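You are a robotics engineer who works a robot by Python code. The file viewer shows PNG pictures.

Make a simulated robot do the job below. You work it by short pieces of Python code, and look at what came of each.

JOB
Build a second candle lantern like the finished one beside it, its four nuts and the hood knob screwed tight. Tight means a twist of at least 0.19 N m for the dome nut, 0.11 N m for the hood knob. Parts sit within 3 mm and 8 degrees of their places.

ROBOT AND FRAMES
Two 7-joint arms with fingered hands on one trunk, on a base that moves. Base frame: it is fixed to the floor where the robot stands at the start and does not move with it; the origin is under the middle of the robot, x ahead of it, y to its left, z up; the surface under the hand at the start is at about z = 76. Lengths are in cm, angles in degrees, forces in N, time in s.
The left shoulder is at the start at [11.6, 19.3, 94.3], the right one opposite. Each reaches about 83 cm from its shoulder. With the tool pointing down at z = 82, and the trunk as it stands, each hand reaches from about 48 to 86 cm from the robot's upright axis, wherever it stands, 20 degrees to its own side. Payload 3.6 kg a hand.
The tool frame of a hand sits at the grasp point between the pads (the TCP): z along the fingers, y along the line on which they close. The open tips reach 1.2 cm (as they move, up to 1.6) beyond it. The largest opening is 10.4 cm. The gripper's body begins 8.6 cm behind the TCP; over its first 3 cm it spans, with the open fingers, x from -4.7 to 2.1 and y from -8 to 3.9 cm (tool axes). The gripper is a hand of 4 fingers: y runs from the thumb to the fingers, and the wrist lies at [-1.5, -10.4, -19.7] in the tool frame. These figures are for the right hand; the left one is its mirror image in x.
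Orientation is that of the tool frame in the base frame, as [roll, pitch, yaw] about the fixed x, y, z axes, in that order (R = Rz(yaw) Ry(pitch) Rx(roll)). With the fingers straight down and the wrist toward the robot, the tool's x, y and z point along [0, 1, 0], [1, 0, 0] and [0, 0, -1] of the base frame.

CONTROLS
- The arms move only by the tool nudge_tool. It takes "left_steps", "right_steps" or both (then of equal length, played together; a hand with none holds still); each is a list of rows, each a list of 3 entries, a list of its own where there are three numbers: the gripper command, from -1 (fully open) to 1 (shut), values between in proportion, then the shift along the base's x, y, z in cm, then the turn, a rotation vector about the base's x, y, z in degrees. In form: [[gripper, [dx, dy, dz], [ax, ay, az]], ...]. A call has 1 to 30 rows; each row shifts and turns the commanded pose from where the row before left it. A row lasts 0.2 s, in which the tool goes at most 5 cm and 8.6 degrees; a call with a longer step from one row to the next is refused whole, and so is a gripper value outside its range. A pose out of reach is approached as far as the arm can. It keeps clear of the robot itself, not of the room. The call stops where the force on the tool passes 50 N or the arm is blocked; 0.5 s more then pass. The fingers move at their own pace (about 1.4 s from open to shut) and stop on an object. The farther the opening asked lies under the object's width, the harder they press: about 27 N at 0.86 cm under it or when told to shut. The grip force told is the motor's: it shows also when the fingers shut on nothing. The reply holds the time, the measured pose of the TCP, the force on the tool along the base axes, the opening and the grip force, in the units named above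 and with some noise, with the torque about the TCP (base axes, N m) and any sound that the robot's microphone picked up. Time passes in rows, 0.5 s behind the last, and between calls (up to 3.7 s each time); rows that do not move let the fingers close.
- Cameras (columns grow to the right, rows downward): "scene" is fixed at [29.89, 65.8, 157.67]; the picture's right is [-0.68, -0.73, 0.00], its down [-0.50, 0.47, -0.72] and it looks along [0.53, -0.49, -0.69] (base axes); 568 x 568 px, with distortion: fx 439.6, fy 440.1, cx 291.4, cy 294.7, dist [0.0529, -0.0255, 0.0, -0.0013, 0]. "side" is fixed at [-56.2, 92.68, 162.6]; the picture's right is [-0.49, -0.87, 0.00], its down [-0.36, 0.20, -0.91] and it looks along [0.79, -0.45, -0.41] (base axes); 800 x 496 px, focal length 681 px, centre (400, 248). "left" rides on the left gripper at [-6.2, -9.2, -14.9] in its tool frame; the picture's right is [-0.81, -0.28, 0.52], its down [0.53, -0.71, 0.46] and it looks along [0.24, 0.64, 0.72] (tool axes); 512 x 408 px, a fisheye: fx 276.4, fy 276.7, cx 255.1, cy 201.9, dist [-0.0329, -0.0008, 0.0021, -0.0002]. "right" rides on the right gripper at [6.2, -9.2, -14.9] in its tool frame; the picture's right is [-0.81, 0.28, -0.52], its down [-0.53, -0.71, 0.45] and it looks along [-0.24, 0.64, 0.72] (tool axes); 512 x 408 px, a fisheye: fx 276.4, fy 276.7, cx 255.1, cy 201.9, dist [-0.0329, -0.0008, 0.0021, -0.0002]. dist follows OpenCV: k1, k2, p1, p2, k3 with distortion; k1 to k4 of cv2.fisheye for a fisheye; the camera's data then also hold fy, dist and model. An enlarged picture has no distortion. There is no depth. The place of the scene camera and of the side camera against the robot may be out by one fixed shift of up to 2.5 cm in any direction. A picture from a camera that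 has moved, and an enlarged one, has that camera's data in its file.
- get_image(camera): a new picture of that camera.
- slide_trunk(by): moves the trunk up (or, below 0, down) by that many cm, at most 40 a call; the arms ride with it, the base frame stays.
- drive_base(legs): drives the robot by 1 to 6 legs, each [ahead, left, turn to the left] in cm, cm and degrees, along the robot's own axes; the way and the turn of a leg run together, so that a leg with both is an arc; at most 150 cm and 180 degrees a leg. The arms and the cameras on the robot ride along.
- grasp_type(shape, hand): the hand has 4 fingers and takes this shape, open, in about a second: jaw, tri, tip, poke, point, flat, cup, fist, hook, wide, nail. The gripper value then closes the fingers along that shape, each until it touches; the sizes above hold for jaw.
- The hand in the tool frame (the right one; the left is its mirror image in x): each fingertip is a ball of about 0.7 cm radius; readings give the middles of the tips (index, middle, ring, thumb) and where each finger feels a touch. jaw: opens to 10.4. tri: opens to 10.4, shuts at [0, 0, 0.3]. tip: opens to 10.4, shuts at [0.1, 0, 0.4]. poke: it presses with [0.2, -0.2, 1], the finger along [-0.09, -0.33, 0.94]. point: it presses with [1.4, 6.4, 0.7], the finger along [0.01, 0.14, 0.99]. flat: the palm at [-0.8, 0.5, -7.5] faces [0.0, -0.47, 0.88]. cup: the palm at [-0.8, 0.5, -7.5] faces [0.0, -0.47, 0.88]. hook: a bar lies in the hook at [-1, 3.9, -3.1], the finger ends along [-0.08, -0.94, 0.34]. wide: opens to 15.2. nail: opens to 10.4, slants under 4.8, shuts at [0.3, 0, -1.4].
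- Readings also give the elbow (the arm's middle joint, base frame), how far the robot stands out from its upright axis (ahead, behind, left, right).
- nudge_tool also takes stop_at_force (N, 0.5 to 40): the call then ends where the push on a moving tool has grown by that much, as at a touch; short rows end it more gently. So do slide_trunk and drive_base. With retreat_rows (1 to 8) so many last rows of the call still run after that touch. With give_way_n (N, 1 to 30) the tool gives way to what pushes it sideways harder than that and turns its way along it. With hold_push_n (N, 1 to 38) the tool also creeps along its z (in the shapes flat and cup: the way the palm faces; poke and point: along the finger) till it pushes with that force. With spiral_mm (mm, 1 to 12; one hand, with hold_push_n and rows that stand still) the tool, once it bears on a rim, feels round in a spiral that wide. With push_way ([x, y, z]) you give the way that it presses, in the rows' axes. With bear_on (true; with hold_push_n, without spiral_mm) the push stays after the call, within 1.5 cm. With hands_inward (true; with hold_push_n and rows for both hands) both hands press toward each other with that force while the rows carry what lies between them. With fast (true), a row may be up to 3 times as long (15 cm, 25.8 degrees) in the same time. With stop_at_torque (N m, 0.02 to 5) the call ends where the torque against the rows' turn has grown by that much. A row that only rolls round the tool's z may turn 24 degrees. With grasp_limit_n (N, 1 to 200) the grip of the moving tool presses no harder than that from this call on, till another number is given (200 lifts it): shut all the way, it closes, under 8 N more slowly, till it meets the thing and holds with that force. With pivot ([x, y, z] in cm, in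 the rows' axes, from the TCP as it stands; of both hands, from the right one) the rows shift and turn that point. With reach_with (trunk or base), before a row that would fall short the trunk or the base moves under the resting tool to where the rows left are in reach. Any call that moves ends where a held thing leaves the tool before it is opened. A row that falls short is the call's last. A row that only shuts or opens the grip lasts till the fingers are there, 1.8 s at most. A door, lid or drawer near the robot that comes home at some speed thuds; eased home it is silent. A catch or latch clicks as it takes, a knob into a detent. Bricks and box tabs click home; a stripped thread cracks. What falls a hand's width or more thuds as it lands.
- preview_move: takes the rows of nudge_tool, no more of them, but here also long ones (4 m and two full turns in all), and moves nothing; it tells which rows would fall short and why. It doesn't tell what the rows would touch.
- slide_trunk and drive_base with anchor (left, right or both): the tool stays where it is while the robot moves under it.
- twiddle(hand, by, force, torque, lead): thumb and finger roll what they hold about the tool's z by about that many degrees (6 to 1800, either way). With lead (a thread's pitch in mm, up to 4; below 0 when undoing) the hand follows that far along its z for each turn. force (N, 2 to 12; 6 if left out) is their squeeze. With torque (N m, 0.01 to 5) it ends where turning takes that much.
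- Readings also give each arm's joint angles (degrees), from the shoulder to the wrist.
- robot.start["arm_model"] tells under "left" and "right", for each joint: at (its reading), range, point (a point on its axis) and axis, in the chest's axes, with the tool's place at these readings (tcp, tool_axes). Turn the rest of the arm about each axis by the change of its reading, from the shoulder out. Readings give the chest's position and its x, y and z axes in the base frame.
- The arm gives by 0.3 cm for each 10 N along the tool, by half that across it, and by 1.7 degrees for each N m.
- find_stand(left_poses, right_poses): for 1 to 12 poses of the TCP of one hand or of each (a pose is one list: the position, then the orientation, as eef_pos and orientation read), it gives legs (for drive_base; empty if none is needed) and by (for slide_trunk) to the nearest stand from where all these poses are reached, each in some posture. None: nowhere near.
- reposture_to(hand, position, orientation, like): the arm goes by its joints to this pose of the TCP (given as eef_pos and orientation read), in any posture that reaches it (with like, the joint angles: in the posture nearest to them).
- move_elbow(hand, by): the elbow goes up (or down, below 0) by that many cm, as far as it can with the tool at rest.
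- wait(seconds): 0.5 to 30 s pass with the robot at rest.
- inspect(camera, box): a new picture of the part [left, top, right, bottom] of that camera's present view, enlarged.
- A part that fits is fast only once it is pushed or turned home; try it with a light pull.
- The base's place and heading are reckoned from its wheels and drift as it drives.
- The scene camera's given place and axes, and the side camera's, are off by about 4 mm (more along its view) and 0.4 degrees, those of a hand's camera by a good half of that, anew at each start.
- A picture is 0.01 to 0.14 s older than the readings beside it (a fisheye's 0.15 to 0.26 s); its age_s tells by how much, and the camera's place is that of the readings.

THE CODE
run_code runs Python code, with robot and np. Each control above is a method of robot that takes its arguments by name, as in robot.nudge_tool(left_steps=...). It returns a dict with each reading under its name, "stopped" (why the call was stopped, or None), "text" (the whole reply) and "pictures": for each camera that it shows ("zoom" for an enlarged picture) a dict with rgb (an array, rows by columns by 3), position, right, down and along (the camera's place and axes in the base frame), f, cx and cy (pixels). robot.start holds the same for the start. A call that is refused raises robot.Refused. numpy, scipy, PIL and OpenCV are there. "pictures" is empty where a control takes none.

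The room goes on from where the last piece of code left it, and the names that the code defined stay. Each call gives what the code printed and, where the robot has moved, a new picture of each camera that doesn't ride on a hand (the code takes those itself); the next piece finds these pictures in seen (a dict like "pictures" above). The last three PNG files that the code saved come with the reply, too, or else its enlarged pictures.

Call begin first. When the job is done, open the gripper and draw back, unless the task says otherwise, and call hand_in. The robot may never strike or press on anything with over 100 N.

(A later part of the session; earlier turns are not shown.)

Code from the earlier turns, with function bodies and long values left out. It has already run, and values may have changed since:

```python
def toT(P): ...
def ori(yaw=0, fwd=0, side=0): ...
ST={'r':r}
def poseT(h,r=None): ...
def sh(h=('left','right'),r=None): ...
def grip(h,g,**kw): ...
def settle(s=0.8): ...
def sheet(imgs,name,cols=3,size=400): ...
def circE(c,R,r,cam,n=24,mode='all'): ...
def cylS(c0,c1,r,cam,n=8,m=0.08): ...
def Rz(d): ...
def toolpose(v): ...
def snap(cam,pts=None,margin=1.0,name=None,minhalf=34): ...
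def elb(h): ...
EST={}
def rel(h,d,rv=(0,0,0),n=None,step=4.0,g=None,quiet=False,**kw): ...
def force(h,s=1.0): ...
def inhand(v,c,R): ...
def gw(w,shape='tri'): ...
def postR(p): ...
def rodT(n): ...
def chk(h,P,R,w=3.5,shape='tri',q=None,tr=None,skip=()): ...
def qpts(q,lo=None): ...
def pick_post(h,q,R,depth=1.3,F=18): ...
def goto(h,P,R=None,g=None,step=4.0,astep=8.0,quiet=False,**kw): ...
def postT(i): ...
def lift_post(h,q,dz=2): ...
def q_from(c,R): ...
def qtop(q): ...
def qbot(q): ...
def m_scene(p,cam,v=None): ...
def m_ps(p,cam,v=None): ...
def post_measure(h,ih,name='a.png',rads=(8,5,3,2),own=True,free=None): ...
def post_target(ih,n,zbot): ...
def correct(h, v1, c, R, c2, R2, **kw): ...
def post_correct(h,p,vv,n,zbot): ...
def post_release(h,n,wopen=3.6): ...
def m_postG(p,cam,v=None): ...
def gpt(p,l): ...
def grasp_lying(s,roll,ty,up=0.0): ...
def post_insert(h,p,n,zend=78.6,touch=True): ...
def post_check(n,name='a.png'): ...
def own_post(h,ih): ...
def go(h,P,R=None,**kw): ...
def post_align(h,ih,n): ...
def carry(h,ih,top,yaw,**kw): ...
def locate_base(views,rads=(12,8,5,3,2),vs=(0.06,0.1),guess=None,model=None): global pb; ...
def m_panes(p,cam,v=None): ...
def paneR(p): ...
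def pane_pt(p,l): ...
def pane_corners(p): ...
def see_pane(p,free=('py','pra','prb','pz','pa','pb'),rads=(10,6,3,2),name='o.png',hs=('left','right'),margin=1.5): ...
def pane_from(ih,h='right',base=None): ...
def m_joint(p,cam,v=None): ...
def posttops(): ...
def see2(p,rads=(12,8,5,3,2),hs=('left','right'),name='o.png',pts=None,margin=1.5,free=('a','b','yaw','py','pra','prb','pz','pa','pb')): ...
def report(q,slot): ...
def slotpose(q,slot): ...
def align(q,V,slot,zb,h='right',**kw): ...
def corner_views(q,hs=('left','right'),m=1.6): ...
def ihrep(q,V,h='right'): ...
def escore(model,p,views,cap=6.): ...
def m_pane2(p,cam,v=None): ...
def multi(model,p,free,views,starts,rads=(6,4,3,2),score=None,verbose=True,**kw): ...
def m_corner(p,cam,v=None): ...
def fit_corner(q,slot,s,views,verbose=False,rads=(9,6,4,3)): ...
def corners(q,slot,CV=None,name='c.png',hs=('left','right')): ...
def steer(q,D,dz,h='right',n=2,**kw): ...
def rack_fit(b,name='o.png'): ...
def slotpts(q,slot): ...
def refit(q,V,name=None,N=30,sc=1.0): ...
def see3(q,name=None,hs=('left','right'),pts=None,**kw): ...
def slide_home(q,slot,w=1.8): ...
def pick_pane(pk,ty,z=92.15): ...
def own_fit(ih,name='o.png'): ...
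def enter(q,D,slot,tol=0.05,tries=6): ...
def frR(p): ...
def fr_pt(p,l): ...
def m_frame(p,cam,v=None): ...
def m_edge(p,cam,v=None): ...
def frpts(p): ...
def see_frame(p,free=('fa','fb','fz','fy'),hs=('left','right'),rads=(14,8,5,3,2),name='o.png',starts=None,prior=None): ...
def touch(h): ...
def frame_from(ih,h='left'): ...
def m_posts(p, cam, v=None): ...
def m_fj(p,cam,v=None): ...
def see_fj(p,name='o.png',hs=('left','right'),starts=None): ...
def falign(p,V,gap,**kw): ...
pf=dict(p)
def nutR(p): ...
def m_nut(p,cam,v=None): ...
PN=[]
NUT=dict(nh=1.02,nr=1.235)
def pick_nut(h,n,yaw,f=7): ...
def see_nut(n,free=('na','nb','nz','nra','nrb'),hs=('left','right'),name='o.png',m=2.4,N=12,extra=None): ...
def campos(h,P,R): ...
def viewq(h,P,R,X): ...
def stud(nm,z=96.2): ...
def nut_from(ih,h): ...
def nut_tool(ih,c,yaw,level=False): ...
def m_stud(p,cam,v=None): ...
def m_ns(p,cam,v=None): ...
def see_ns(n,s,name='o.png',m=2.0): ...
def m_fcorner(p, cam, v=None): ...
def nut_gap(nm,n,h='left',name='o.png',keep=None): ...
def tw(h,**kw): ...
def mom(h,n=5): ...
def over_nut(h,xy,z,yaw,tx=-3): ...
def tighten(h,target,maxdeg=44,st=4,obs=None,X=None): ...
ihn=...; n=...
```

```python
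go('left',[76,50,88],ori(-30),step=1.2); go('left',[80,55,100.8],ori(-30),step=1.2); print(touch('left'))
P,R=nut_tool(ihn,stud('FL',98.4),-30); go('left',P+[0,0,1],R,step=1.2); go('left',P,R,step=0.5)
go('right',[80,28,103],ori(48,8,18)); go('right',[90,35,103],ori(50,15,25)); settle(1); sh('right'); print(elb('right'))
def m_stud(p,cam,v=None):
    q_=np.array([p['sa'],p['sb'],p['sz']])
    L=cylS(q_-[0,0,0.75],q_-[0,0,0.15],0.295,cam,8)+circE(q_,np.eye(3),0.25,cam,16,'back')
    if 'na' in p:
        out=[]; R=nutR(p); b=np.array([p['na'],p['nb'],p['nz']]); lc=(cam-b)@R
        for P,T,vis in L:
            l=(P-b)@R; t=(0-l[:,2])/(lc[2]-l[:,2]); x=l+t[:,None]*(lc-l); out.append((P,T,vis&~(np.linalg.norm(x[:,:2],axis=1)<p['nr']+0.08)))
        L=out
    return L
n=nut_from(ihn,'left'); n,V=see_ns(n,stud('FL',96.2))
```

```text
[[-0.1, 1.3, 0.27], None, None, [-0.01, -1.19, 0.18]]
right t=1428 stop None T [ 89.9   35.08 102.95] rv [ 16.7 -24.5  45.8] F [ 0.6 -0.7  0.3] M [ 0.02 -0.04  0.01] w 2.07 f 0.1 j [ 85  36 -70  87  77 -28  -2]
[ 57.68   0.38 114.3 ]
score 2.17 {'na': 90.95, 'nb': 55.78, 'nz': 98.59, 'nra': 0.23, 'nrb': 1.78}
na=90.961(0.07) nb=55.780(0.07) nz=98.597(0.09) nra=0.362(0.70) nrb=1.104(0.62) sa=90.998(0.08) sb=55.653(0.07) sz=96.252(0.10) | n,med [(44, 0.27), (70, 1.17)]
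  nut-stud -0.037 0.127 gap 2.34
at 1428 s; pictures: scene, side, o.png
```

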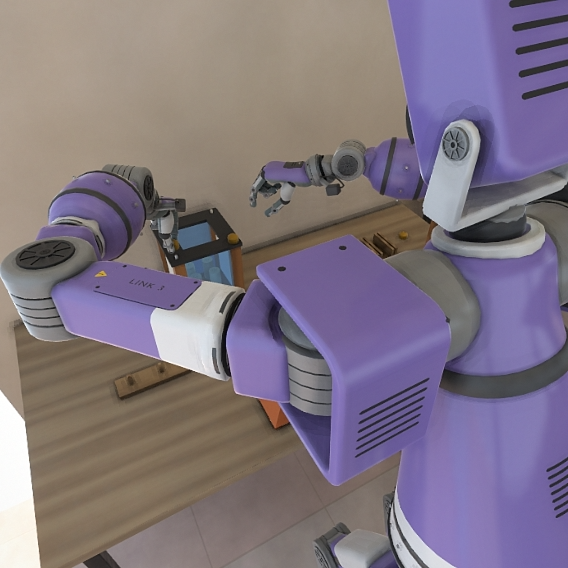

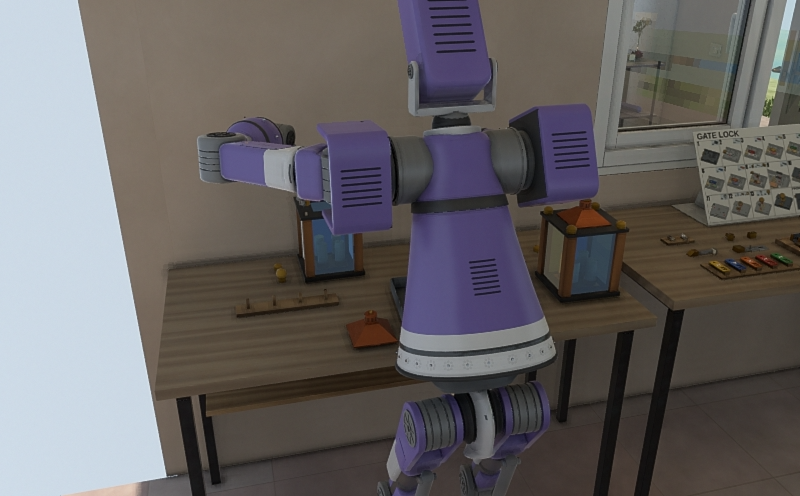

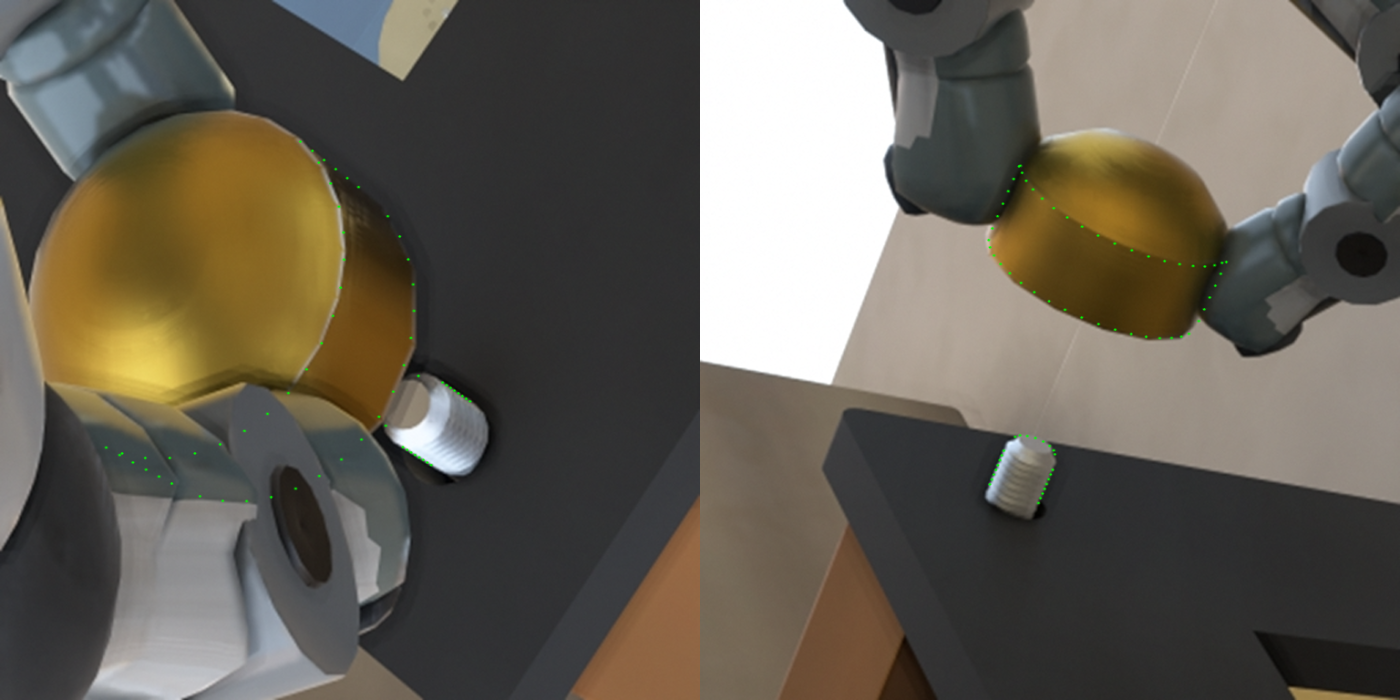

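```python
def set_nut(h,n,V,name='o.png'):
    s=np.array([n['sa'],n['sb'],n['sz']]); gap=n['nz']-s[2]
    rel(h,[s[0]-n['na'],s[1]-n['nb'],-(gap-0.8)],n=4,quiet=True); settle(0.6)
    n=dict(n,na=s[0],nb=s[1],nz=s[2]+0.8)
    n,V=see_nut(n,name=None,m=2.0,extra=[list(s-[0,0,0.5])]); d=np.array([s[0]-n['na'],s[1]-n['nb'],0]); print('left over',d)
    if np.linalg.norm(d)>0.08: rel(h,d*0.8+[0,0,-0.3],n=2,quiet=True); dz=-1.2
    else: dz=-1.5
    r=rel(h,[0,0,dz],n=int(round(-dz*10)),stop_at_force=2.5); print(force(h),touch(h))
    own=snap(h); P,R=toolpose(own); c=P+R@ihn[0]
    n=dict(n,na=c[0],nb=c[1],nz=c[2]); n,V=see_nut(n,m=2.2,name=name); print('nut - stud',n['na']-s[0],n['nb']-s[1],n['nz']-s[2])
    return n,s
ihn=inhand(V[0],[n['na'],n['nb'],n['nz']],nutR(n)); print(ihn[0])
n,s=set_nut('left',n,V)
```

```text
[-0.12 -0.02  1.11]
score 2.14 {'na': 90.86, 'nb': 55.64, 'nz': 96.97, 'nra': -0.99, 'nrb': 0.62}
left over [0.14 0.01 0.  ]
left t=1434 stop stopped in row 12 (left hand): the force on the tool changed by as much as was asked; the commanded pose now lies on the row's line, as far along as the tool got T [91.21 55.82 96.87] rv [  0.1  -0.3 -30.1] F [0.1 0.3 0.5] M [-0.    0.01 -0.01] w 2.01 f 7.2 j [102  46 -93  78  84 -43   4]
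(array([-0.76,  0.53,  1.4 ]), array([ 0.01, -0.04, -0.01])) [[0.02, 1.23, 0.31], None, None, [-0.06, -1.25, 0.16]]
score 2.08 {'na': 90.96, 'nb': 55.71, 'nz': 95.76, 'nra': 0.17, 'nrb': 2.04}
nut - stud -0.03704755292622508 0.05849382517151014 -0.49508237662043086
at 1435 s; pictures: scene, side, o.png
```

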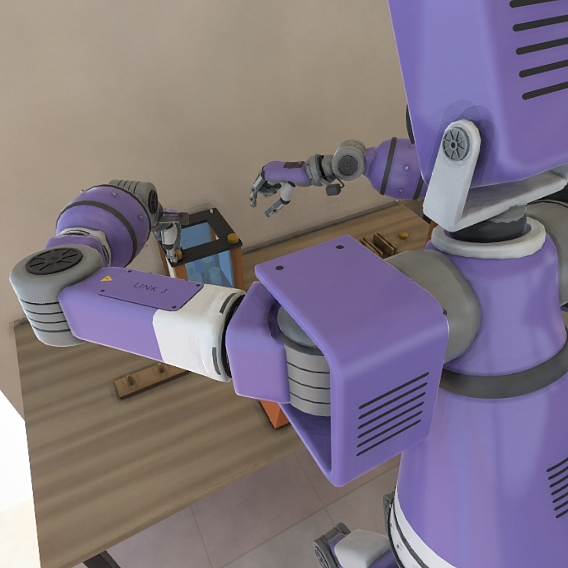

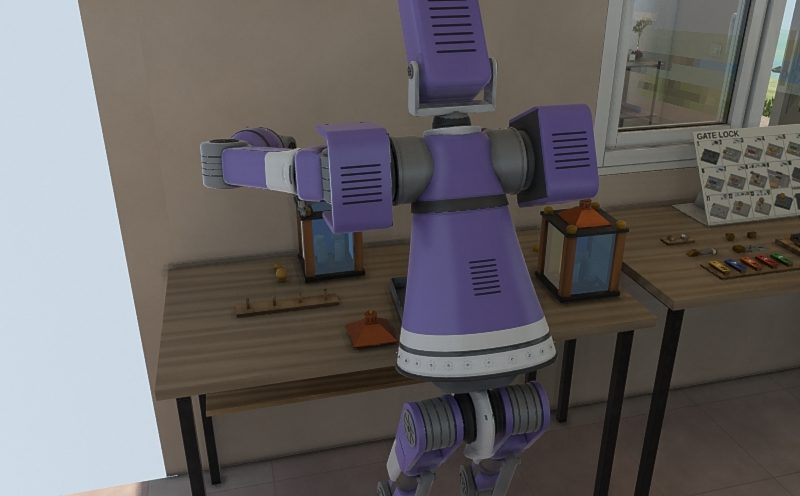

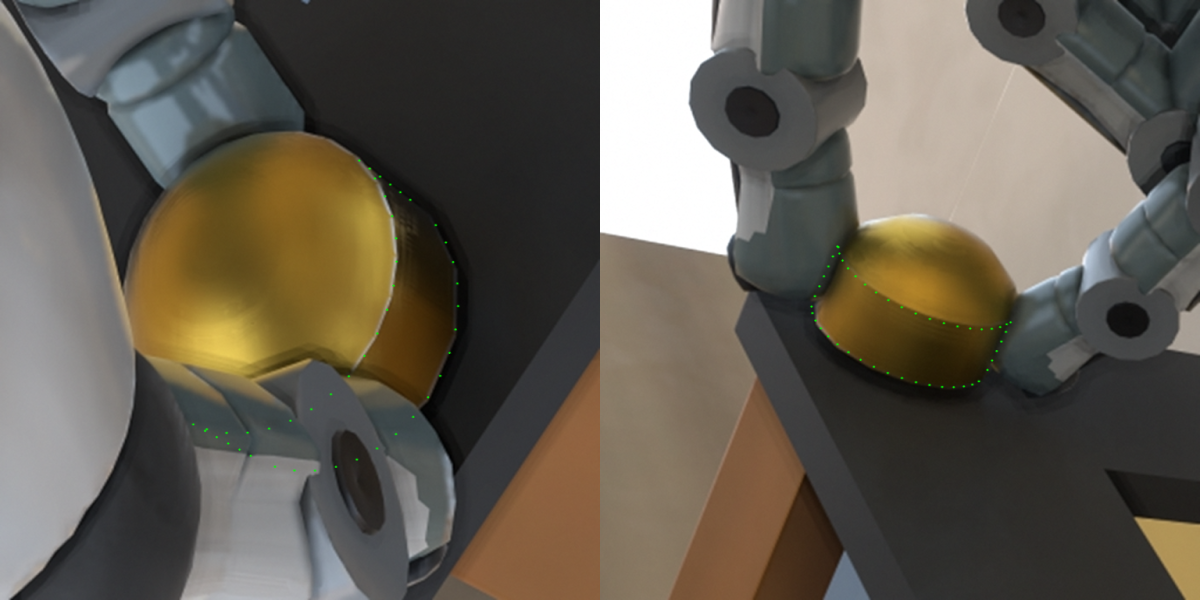

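```python
r=tw('left',by=360,force=6,torque=0.1,lead=1.0)
m,v=nut_gap('FL',n,h='right'); print(m['nz'])
if not r['stopped']:
    r=tw('left',by=1080,force=6,torque=0.1,lead=1.0)
    m,v=nut_gap('FL',m,h='right'); print(m['nz'])
```

```text
fingers rolled: 360.0 | strokes: 12
left t=1459 stop None T [91.14 55.73 96.72] rv [  0.   -0.2 -30.1] F [-0.1 -0.  -0.1] M [-0.03 -0.02  0.01] w 2.68 f 0.1 j [102  46 -93  78  84 -43   4]
95.6589722690698
fingers rolled: 884.0 | strokes: 26 | stopped: the twist at the wrist rose to the torque asked for
left t=1530 stop the twist at the wrist rose to the torque asked for T [91.15 55.86 96.72] rv [ -0.4  -1.2 -58.7] F [0.1 0.7 0.7] M [ 0.   -0.01 -0.01] w 2.38 f 0.1 j [ 95  40 -80  59 108 -57 -49]
95.420144774327
at 1530 s; pictures: scene, side, o.png
```

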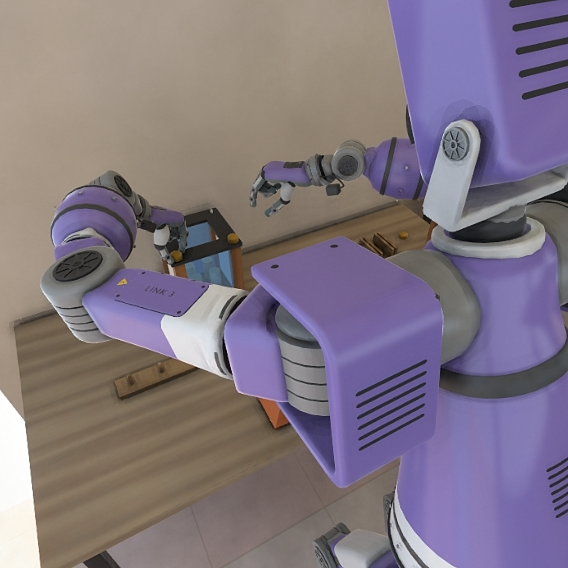

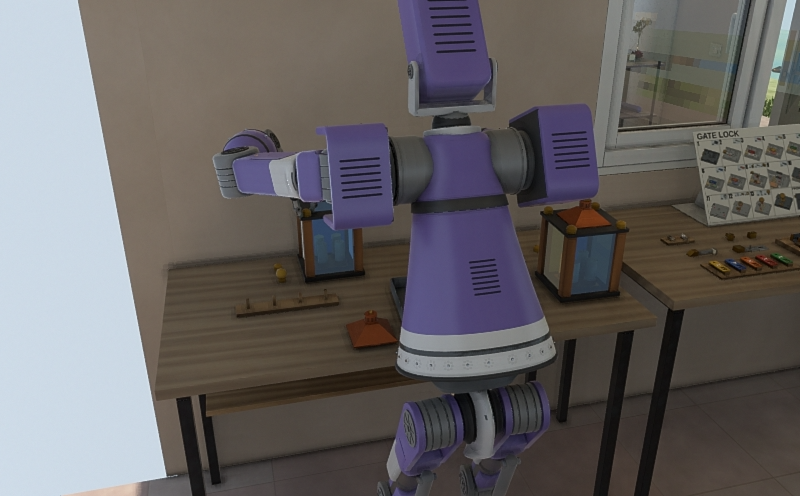

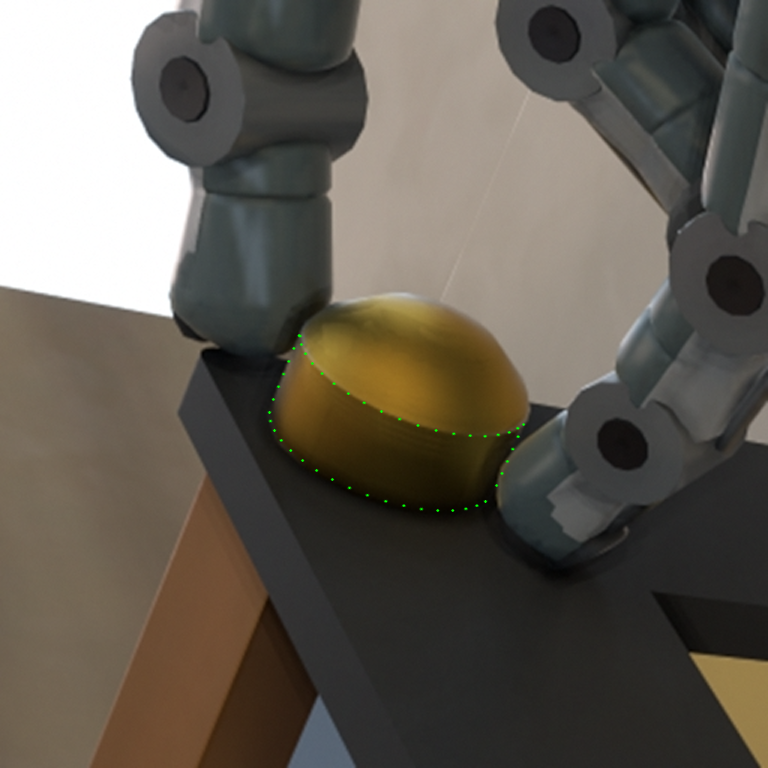

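```python
def final(h,xy,yaw,target=0.25,maxdeg=36,f=26,obs=None,w=3.2):
    grip(h,gw(w)); rel(h,[0,0,0.3],n=2,quiet=True)
    z=EST[h][0][2]; P,R=over_nut(h,xy,z,yaw,-1); go(h,P,R,astep=6); settle(0.5)
    r=rel(h,[0,0,-0.9],n=9,stop_at_force=2,quiet=True); print('touch down',r['stopped'] is not None,poseT(h)[0],touch(h))
    rel(h,[0,0,0.13],n=1,quiet=True); settle(0.5); print('free',touch(h),mom(h,3))
    grip(h,1,grasp_limit_n=f); settle(0.5); sh(h); T=touch(h); print(T,mom(h,3))
    if not T or not T[0] or not T[3] or max(abs(T[0][1]),abs(T[3][1]))>1.55 or max(T[0][2],T[3][2])>0.62: print('bad grip'); return None
    t=tighten(h,target,maxdeg); print('held',mom(h,6)); return t
sFL=np.array([m['na'],m['nb']]); print(sFL, poseT('left')[0])
sFL=np.array([91.07,55.75])
t=final('left',sFL,-22)
m,v=nut_gap('FL',m,h='right'); print(m['nz'])
```

```text
[91.02 55.67] [91.15 55.86 96.72]
touch down True [91.14 55.8  96.47] [[-0.33, 2.59, 1.14], None, None, None]
free None (array([0.82, 0.14, 0.  ]), array([-0.01, -0.03, -0.01]))
left t=1540 stop None T [90.94 55.54 96.59] rv [ -0.3  -1.1 -22.2] F [-0.7 -2.4  0.6] M [-0.02 -0.04 -0.02] w 1.8 f 25.8 j [100  47 -92  82  73 -44  20]
[[0.02, 1.18, 0.3], None, None, [0.01, -1.19, 0.23]] (array([-1.01, -3.02, -0.37]), array([-0.02, -0.03, -0.02]))
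4 deg  Mz 0.053 (0.05) F [-1.5 -2.2 -0.1] z 96.59 [[-0.08, 1.25, 0.48], [-0.15, -1.24, 0.24]] 26.1  []
8 deg  Mz 0.117 (0.11) F [-2.3 -2.3  0.2] z 96.59 [[-0.14, 1.27, 0.39], [-0.06, -1.16, 0.16]] 26.1  []
12 deg  Mz 0.167 (0.17) F [-2.5 -1.9  0.1] z 96.59 [[-0.06, 1.18, 0.5], [0.1, -1.15, 0.26]] 26.0  []
16 deg  Mz 0.153 (0.14) F [-2.3 -2.  -0.4] z 96.47 [[-0.03, 1.23, 0.47], [0.0, -1.16, 0.22]] 25.9  []
20 deg  Mz 0.177 (0.18) F [-2.8 -4.2 -0.1] z 96.47 [[-0.1, 1.21, 0.42], [0.0, -1.28, 0.2]] 26.3  []
24 deg  Mz 0.157 (0.15) F [-4.9 -2.5 -0.2] z 96.49 [[-0.06, 1.24, 0.35], [-0.08, -1.32, 0.28]] 26.2  []
28 deg  Mz 0.193 (0.18) F [-4.9 -2.8 -0.1] z 96.49 [[-0.12, 1.15, 0.29], [-0.13, -1.31, 0.27]] 26.0  []
32 deg  Mz 0.203 (0.19) F [-5.6 -3.   0.1] z 96.48 [[-0.09, 1.23, 0.28], [-0.11, -1.26, 0.3]] 26.0  []
34 deg  Mz 0.217 (0.21) F [-5.  -2.7  0.3] z 96.51 [[-0.13, 1.19, 0.38], [-0.05, -1.15, 0.27]] 26.1  []
37 deg  Mz 0.207 (0.20) F [-8.1 -3.7 -0.1] z 96.51 [[-0.17, 1.18, 0.24], [-0.01, -1.26, 0.28]] 26.1  []
held (array([-7.99, -3.38,  0.08]), array([0.03, 0.07, 0.21]))
95.42325883303073
at 1567 s; pictures: scene, side, o.png
```

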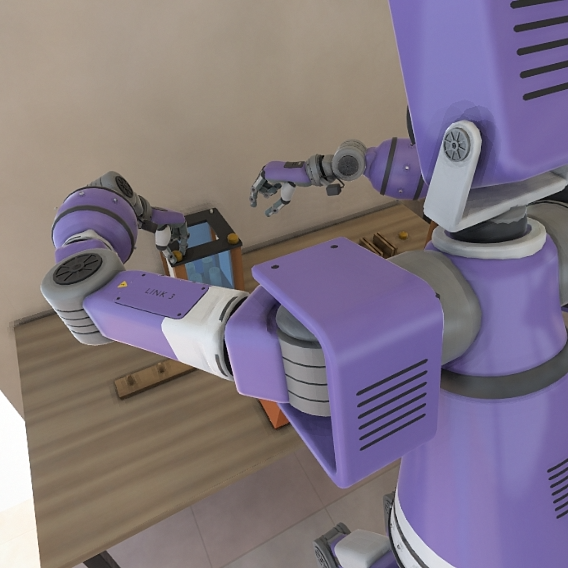

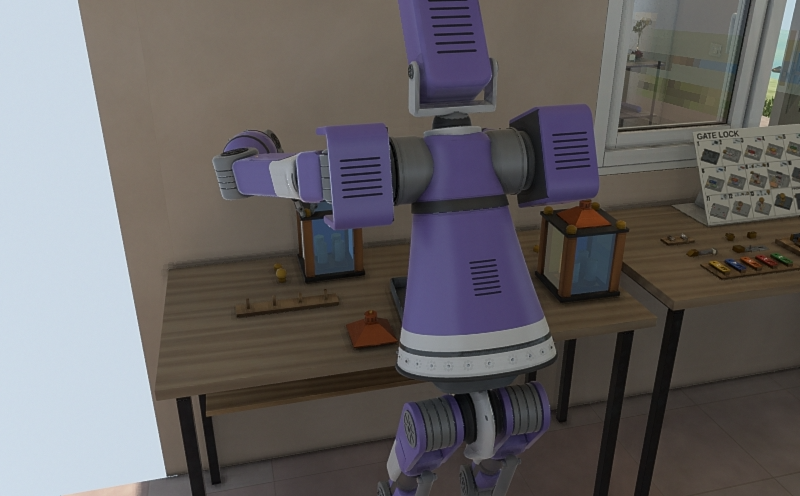

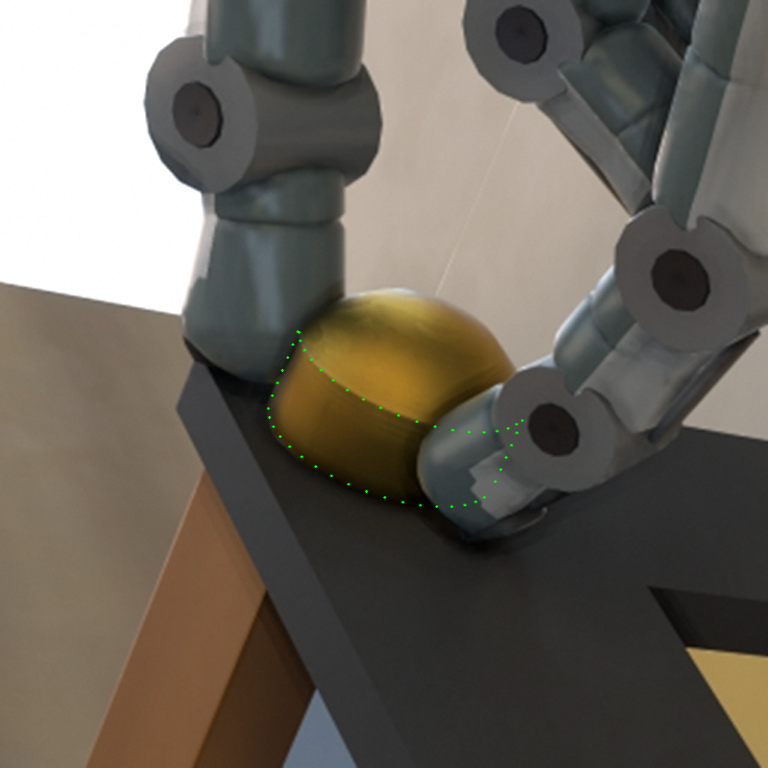

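```python
def tighten(h,target,maxdeg=44,st=4,obs=None,X=None):
    tot=0; last=0; F=force(h,0.5)[0]
    while tot<maxdeg:
        s_=st if last<target-0.03 else st*0.75
        d=np.r_[F[:2]*0.02,0] if np.linalg.norm(F[:2])>1.5 else np.zeros(3)
        r=rel(h,d,[0,0,-s_],n=2,quiet=True,stop_at_torque=0.2); tot+=s_; m0=toT(r[h+'_moment'])[2]
        F,M=mom(h,4); last=M[2]
        print('%.0f deg  Mz %.3f (%.2f) F'%(tot,M[2],m0),F.round(1),'z %.2f'%poseT(h)[0][2],touch(h) and [t for t in touch(h) if t],ST['r'][h+'_finger_force'],r['stopped'] or '',[l for l in (r['text']+'\n'+ST['r']['text']).split('\n') if 'sound' in l or 'heard' in l])
        if M[2]>target or not touch(h): break
    return last
t=final('left',np.array([91.03,55.69]),-20,0.255)
m,v=nut_gap('FL',m,h='right'); print(m['nz'])
```

```text
touch down True [91.26 55.79 96.55] [[-0.3, 2.64, 1.31], None, None, None]
free None (array([ 0.04,  0.39, -0.03]), array([-0.  , -0.01, -0.02]))
left t=1579 stop None T [91.07 55.08 96.41] rv [ -0.3  -1.  -20.9] F [-5.  -8.4  0.1] M [-0.03  0.08 -0.14] w 1.65 f 26.1 j [ 99  46 -89  82  70 -46  22]
[[-0.03, 0.89, 0.32], None, None, [0.45, -1.39, 0.24]] (array([  7.09, -13.45,  -1.83]), array([ 0.01, -0.01, -0.02]))
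4 deg  Mz -0.020 (-0.04) F [ 5.5 -5.3 -2.5] z 96.54 None 26.3 stopped in row 2 (left hand): the held thing left the tool; the commanded pose is now the measured one []
held (array([ 6.1 , -5.22, -2.53]), array([-0.  , -0.  , -0.02]))
95.45250026897435
at 1587 s; pictures: scene, side, o.png
```

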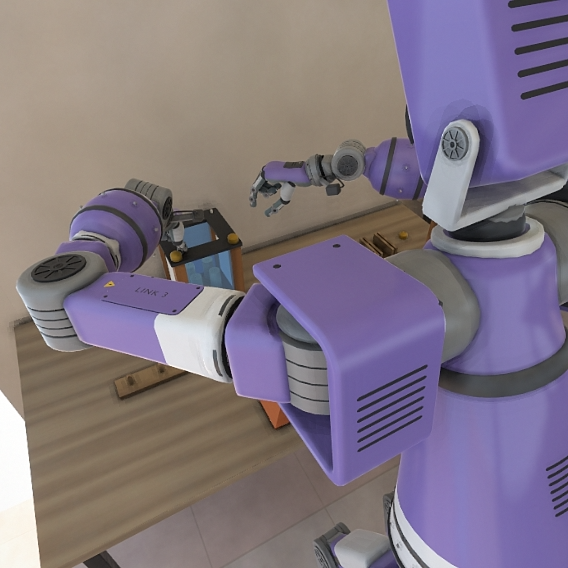

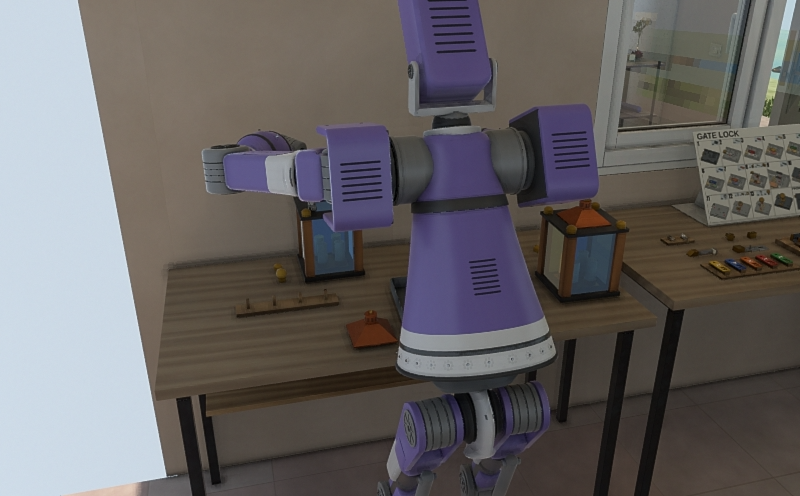

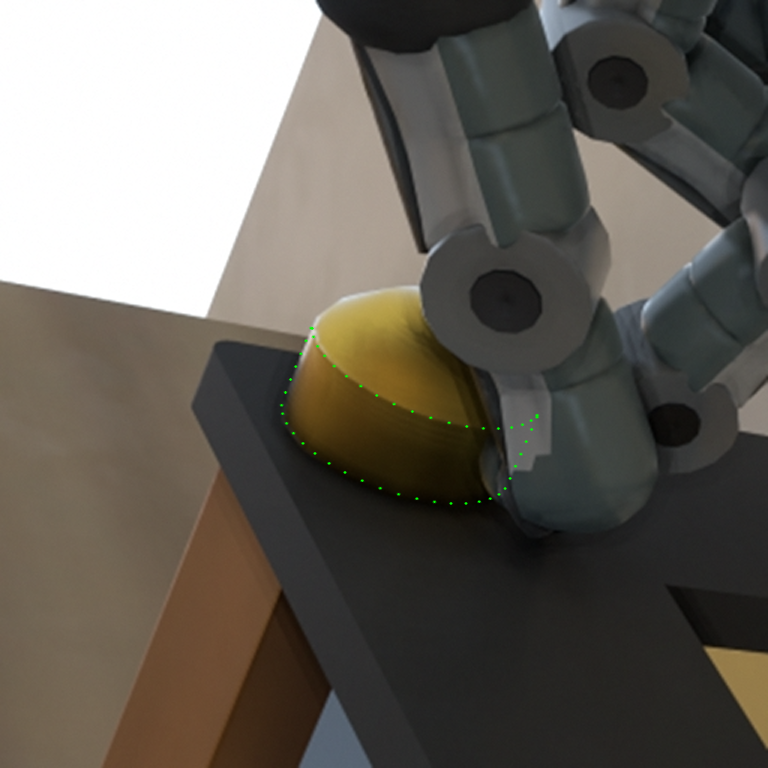

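```python
sh('left'); print(ST['r']['left_fingertips'])
rel('left',[0.3,-0.3,0.1],n=2,quiet=True); print(force('left'))
rel('left',[0,0,5],step=0.7); grip('left',gw(3.2)); settle()
p=dict(pf,fz=95.4); p,VF=see_fj(p); print(pf['a'],pf['b'],pf['yaw'])
```

```text
left t=1587 stop None T [91.62 54.84 96.54] rv [ -0.6  -1.5 -21.1] F [ 6.1 -5.1 -2.8] M [ 0.02 -0.01 -0.04] w 0.06 f 25.4 j [ 99  46 -89  81  70 -45  22]
[[-0.15, 0.48, 0.3], [0.82, -0.28, -5.91], [2.52, -0.43, -6.57], [-1.03, 0.67, -0.28]]
(array([ 4.85, -2.77, -3.6 ]), array([ 0.01, -0.01,  0.02]))
left t=1590 stop None T [ 91.83  54.88 101.71] rv [ -0.5  -1.4 -21. ] F [-0.8  0.7  0.3] M [ 0.02 -0.   -0.01] w 0.08 f 25.8 j [103  46 -86  83  73 -52  21]
a=97.865(0.05) b=48.825(0.05) yaw=-0.099(0.09) fa=97.943(0.05) fb=48.888(0.05) fz=95.329(0.04) fy=-0.733(0.13) fra=0.075(0.15) frb=-0.339(0.13) | n,med [(347, 0.4), (350, 0.63)]
   FL [ 0.16  0.14 -1.64]   FR [ 0.01  0.14 -1.66]   BL [ 0.16 -0.01 -1.56]   BR [ 0.01 -0.01 -1.58]
97.8632305038664 48.93451498756464 -0.04709552218776952
at 1592 s; pictures: scene, side, o.png
```

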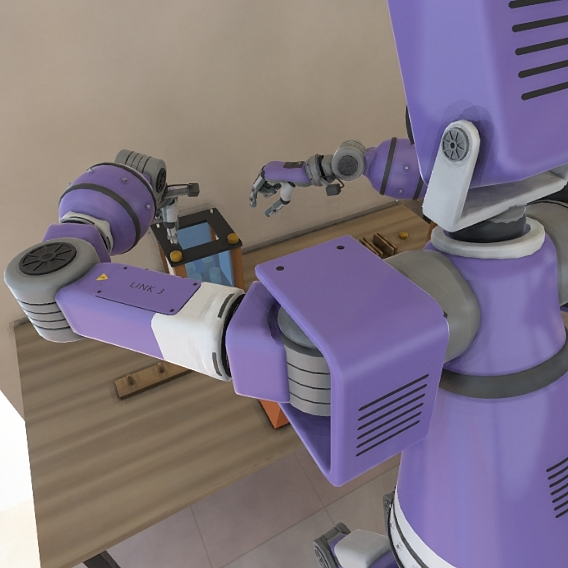

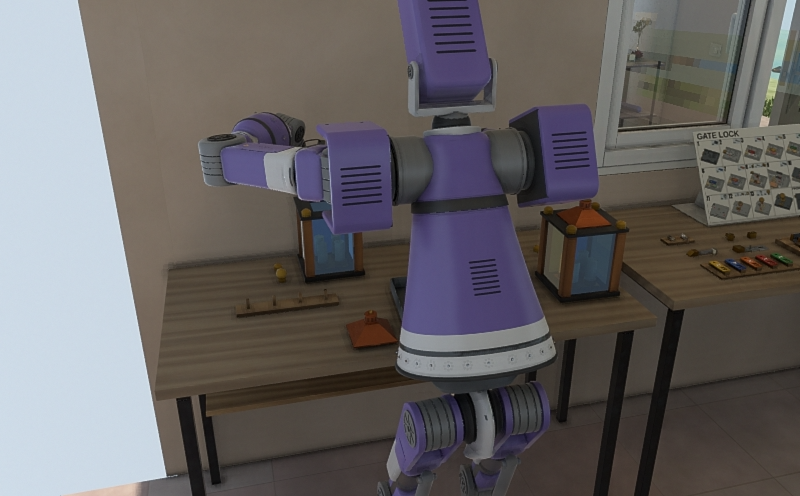

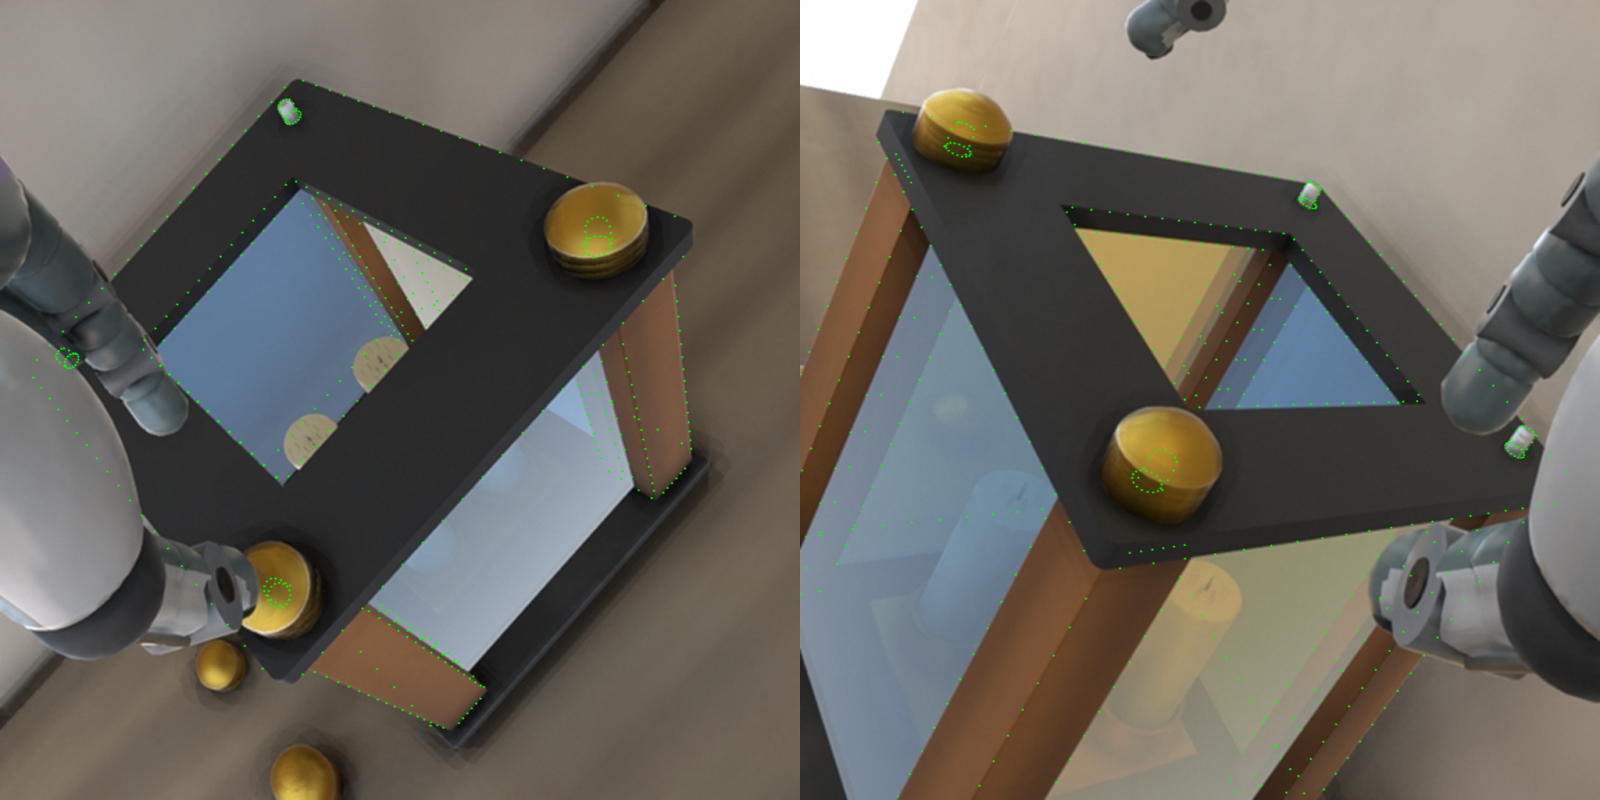

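```python
NC={'left':np.array([-0.08,0.0]),'right':np.array([0.08,-0.08])}
def centre(h,n,name=None):
    n,V=see_nut(dict(n,nra=0,nrb=0),free=('na','nb','nz'),m=2.2,name=name,N=6)
    P,R=toolpose(V[0 if h=='left' else 1]); l=R.T@(np.array([n['na'],n['nb'],n['nz']+0.8])-P)
    d=R@np.r_[l[:2]-NC[h],0]; d[2]=0; print('nut in tool',l,'shift',d); return n,d
def final(h,n,yaw,target=0.255,maxdeg=36,fs=(8,16,24),w=3.2):
    grip(h,gw(w)); 
    if poseT(h)[0][2]<97: rel(h,[0,0,0.35],n=2,quiet=True)
    P,R=over_nut(h,[n['na'],n['nb']],97.0,yaw,-1); go(h,P,R,astep=6,step=1); settle(0.5)
    n,d=centre(h,n); rel(h,d+[0,0,-0.1],n=2,quiet=True)
    r=rel(h,[0,0,-0.8],n=8,stop_at_force=2,quiet=True); print('touch down',r['stopped'] is not None,poseT(h)[0],touch(h))
    rel(h,[0,0,0.13],n=1,quiet=True); settle(0.5)
    n,d=centre(h,n)
    if np.linalg.norm(d)>0.07: rel(h,d,n=2,quiet=True); settle(0.5)
    for f in fs:
        grip(h,1,grasp_limit_n=f); F,M=mom(h,2); T=touch(h); print(f,'N',F.round(1),M.round(2),T)
        if not T or not T[0] or not T[3] or max(abs(T[0][1]),abs(T[3][1]))>1.55 or max(T[0][2],T[3][2])>0.62 or np.linalg.norm(F[:2])>4.5: print('bad grip'); grip(h,gw(w)); return None,n
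    t=tighten(h,target,maxdeg); print('held',mom(h,6)); return t,n
nFL=dict(m,nz=95.4)
t,nFL=final('left',nFL,-20)
m,v=nut_gap('FL',nFL,h='right'); print(m['nz'])
```

```text
score 2.12 {'na': 91.1, 'nb': 55.68, 'nz': 95.32}
nut in tool [ 0.05 -0.07  0.85] shift [-0.02  0.15  0.  ]
touch down True [90.95 55.8  96.38] [[-0.2, 2.61, 1.2], None, None, None]
score 2.31 {'na': 91.04, 'nb': 55.62, 'nz': 95.39}
nut in tool [-0.08  0.01  0.5 ] shift [ 0.01 -0.01  0.  ]
8 N [-0.4  0.7 -0.2] [ 0.    0.   -0.02] [[-0.18, 1.36, 0.24], None, None, [0.02, -1.29, 0.14]]
16 N [ 1.2  2.1 -0.6] [-0.01 -0.02  0.06] [[-0.13, 1.15, 0.25], None, None, [-0.03, -1.22, 0.18]]
24 N [-0.1  1.3  0.1] [ 0.   -0.01  0.02] [[-0.1, 1.25, 0.31], None, None, [-0.02, -1.22, 0.19]]
4 deg  Mz 0.087 (0.10) F [-0.4  2.2 -2.2] z 96.51 [[-0.03, 1.24, 0.32], [-0.05, -1.2, 0.18]] 24.5  []
8 deg  Mz 0.130 (0.18) F [-1.4  0.  -3.1] z 96.51 [[-0.15, 1.29, 0.23], [-0.11, -1.17, 0.22]] 23.5  []
12 deg  Mz 0.152 (0.16) F [-1.6 -0.6 -3. ] z 96.51 [[-0.06, 1.32, 0.3], [-0.01, -1.2, 0.2]] 23.9  []
16 deg  Mz 0.150 (0.17) F [ 1.4 -1.3 -2.4] z 96.51 [[-0.11, 1.27, 0.33], [0.0, -1.11, 0.18]] 24.0  []
20 deg  Mz 0.172 (0.13) F [-0.9  1.6 -2.8] z 96.58 [[-0.14, 1.31, 0.27], [0.14, -1.23, 0.19]] 24.1  []
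24 deg  Mz 0.205 (0.21) F [-1.6 -0.8 -3.2] z 96.59 [[-0.02, 1.27, 0.32], [0.11, -1.2, 0.21]] 23.9  []
28 deg  Mz 0.183 (0.18) F [ 2.  -0.1 -2.1] z 96.59 [[-0.08, 1.36, 0.31], [0.08, -1.19, 0.21]] 24.4  []
32 deg  Mz 0.168 (0.21) F [-0.8 -0.5 -2.7] z 96.59 [[-0.13, 1.3, 0.22], [0.05, -1.29, 0.16]] 24.0  []
36 deg  Mz 0.220 (0.25) F [-0.4 -0.5 -2.8] z 96.60 [[-0.1, 1.25, 0.38], [0.01, -1.16, 0.14]] 23.9  []
held (array([-0.4 , -1.05, -2.9 ]), array([ 0.02, -0.01,  0.23]))
95.45981291084374
at 1633 s; pictures: scene, side, o.png
```

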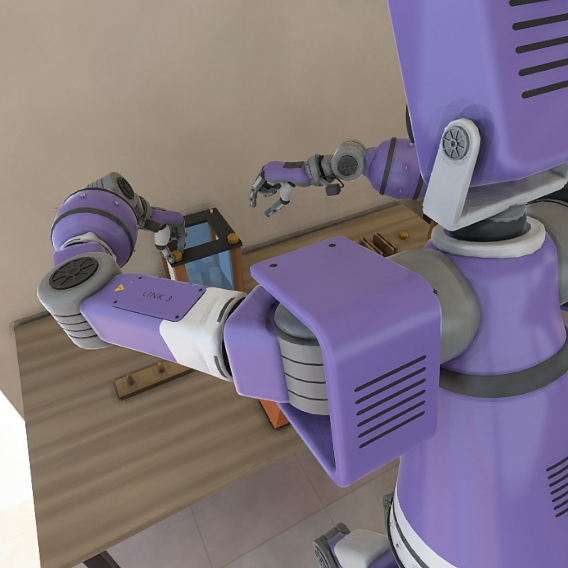

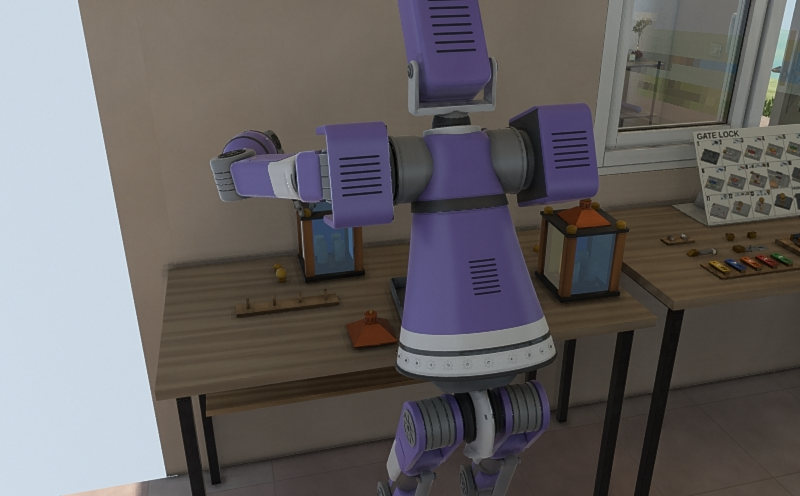

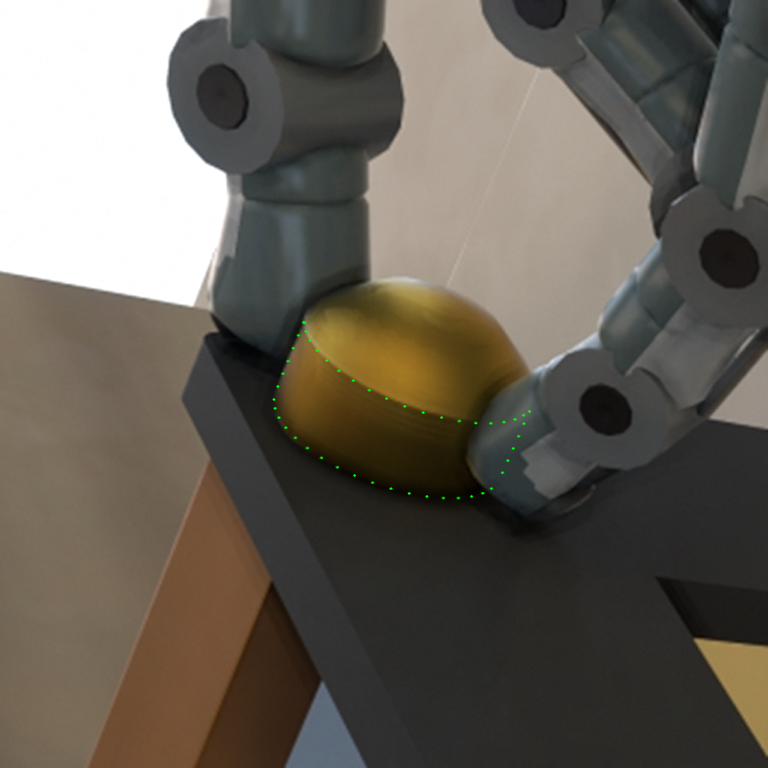

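```python
print(chk('left',EST['left'][0],Rz(-24)@EST['left'][1],2.5,'tip',skip=('top','rodFL')))
grip('left',1,grasp_limit_n=27); print(mom('left',3))
t=tighten('left',0.255,21); print('held',mom('left',6))
```

```text
(0.01, [96, 29, -73, 37, 112, -76, -78], [(8.9, 'rodFR', 25), (9.6, 'rodBL', 31), (13.9, 'wall', 11)])
(array([ 1.03, -0.39, -2.9 ]), array([-0.  ,  0.01,  0.21]))
4 deg  Mz 0.190 (0.25) F [ 2.1  0.4 -2.6] z 96.59 [[-0.02, 1.32, 0.22], [0.03, -1.24, 0.3]] 27.0  []
8 deg  Mz 0.185 (0.19) F [ 2.6  0.7 -3.3] z 96.68 [[-0.11, 1.27, 0.36], [-0.06, -1.1, 0.27]] 26.9  []
12 deg  Mz 0.185 (0.18) F [-1.2  0.1 -2.8] z 96.69 [[-0.16, 1.37, 0.3], [0.04, -1.24, 0.18]] 27.0  []
16 deg  Mz 0.270 (0.26) F [-0.6  0.6 -2.6] z 96.71 [[-0.11, 1.31, 0.29], [-0.08, -1.16, 0.3]] 27.2  []
held (array([ 1.57, -2.02,  3.83]), array([ 0.04, -0.01,  0.06]))
at 1649 s; pictures: scene, side
```

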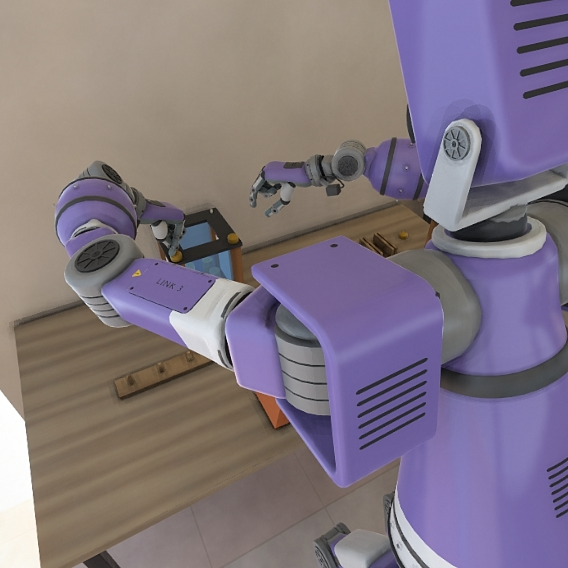

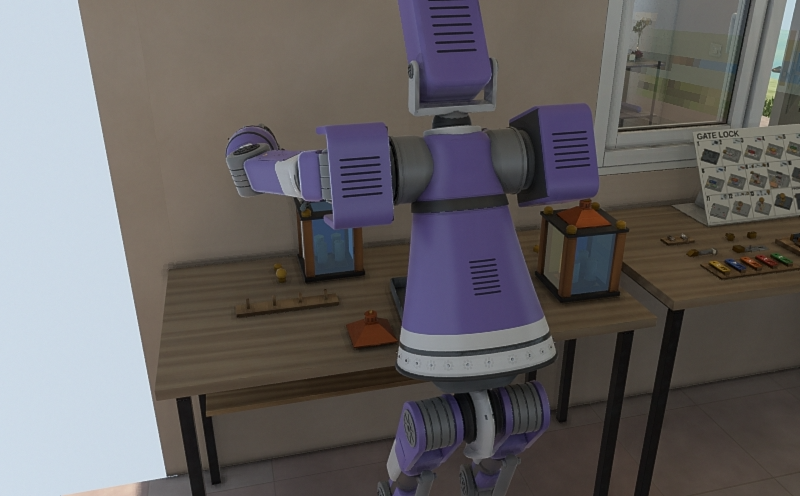

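```python
sh('left'); print(touch('left'),ST['r']['left_fingertips'])
a=snap('right',[stud('FL',96.3)],2.4)
rel('left',[0,0,1.2],n=3,quiet=True); grip('left',gw(3.4)); rel('left',[0,0,1.5],n=3); settle(0.5)
b=snap('left',[stud('FL',96.0)],1.6); c=snap('right',[stud('FL',96.0)],1.6)
sheet([a['rgb'],b['rgb'],c['rgb']],'o.png',3,512)
```

```text
left t=1649 stop None T [91.26 55.63 97.51] rv [ -0.8  -1.4 -71.9] F [ 1.1 -0.2 10.3] M [ 0.01 -0.03 -0.02] w 0.0 f 27.1 j [ 95  34 -72  46 110 -70 -67]
[[-0.29, -0.83, 0.24], None, None, [0.35, 0.22, -0.04]] [[-0.43, -1.13, -0.22], [0.88, -0.19, -4.94], [2.51, -0.64, -5.91], [0.65, 0.64, -0.29]]
left t=1653 stop None T [91.15 55.84 98.67] rv [ -0.5  -1.2 -71.8] F [ 0.1  0.3 -0.5] M [-0.01  0.01  0.  ] w 3.83 f 0.1 j [ 96  35 -72  48 109 -71 -65]
at 1654 s; pictures: scene, side, o.png
```

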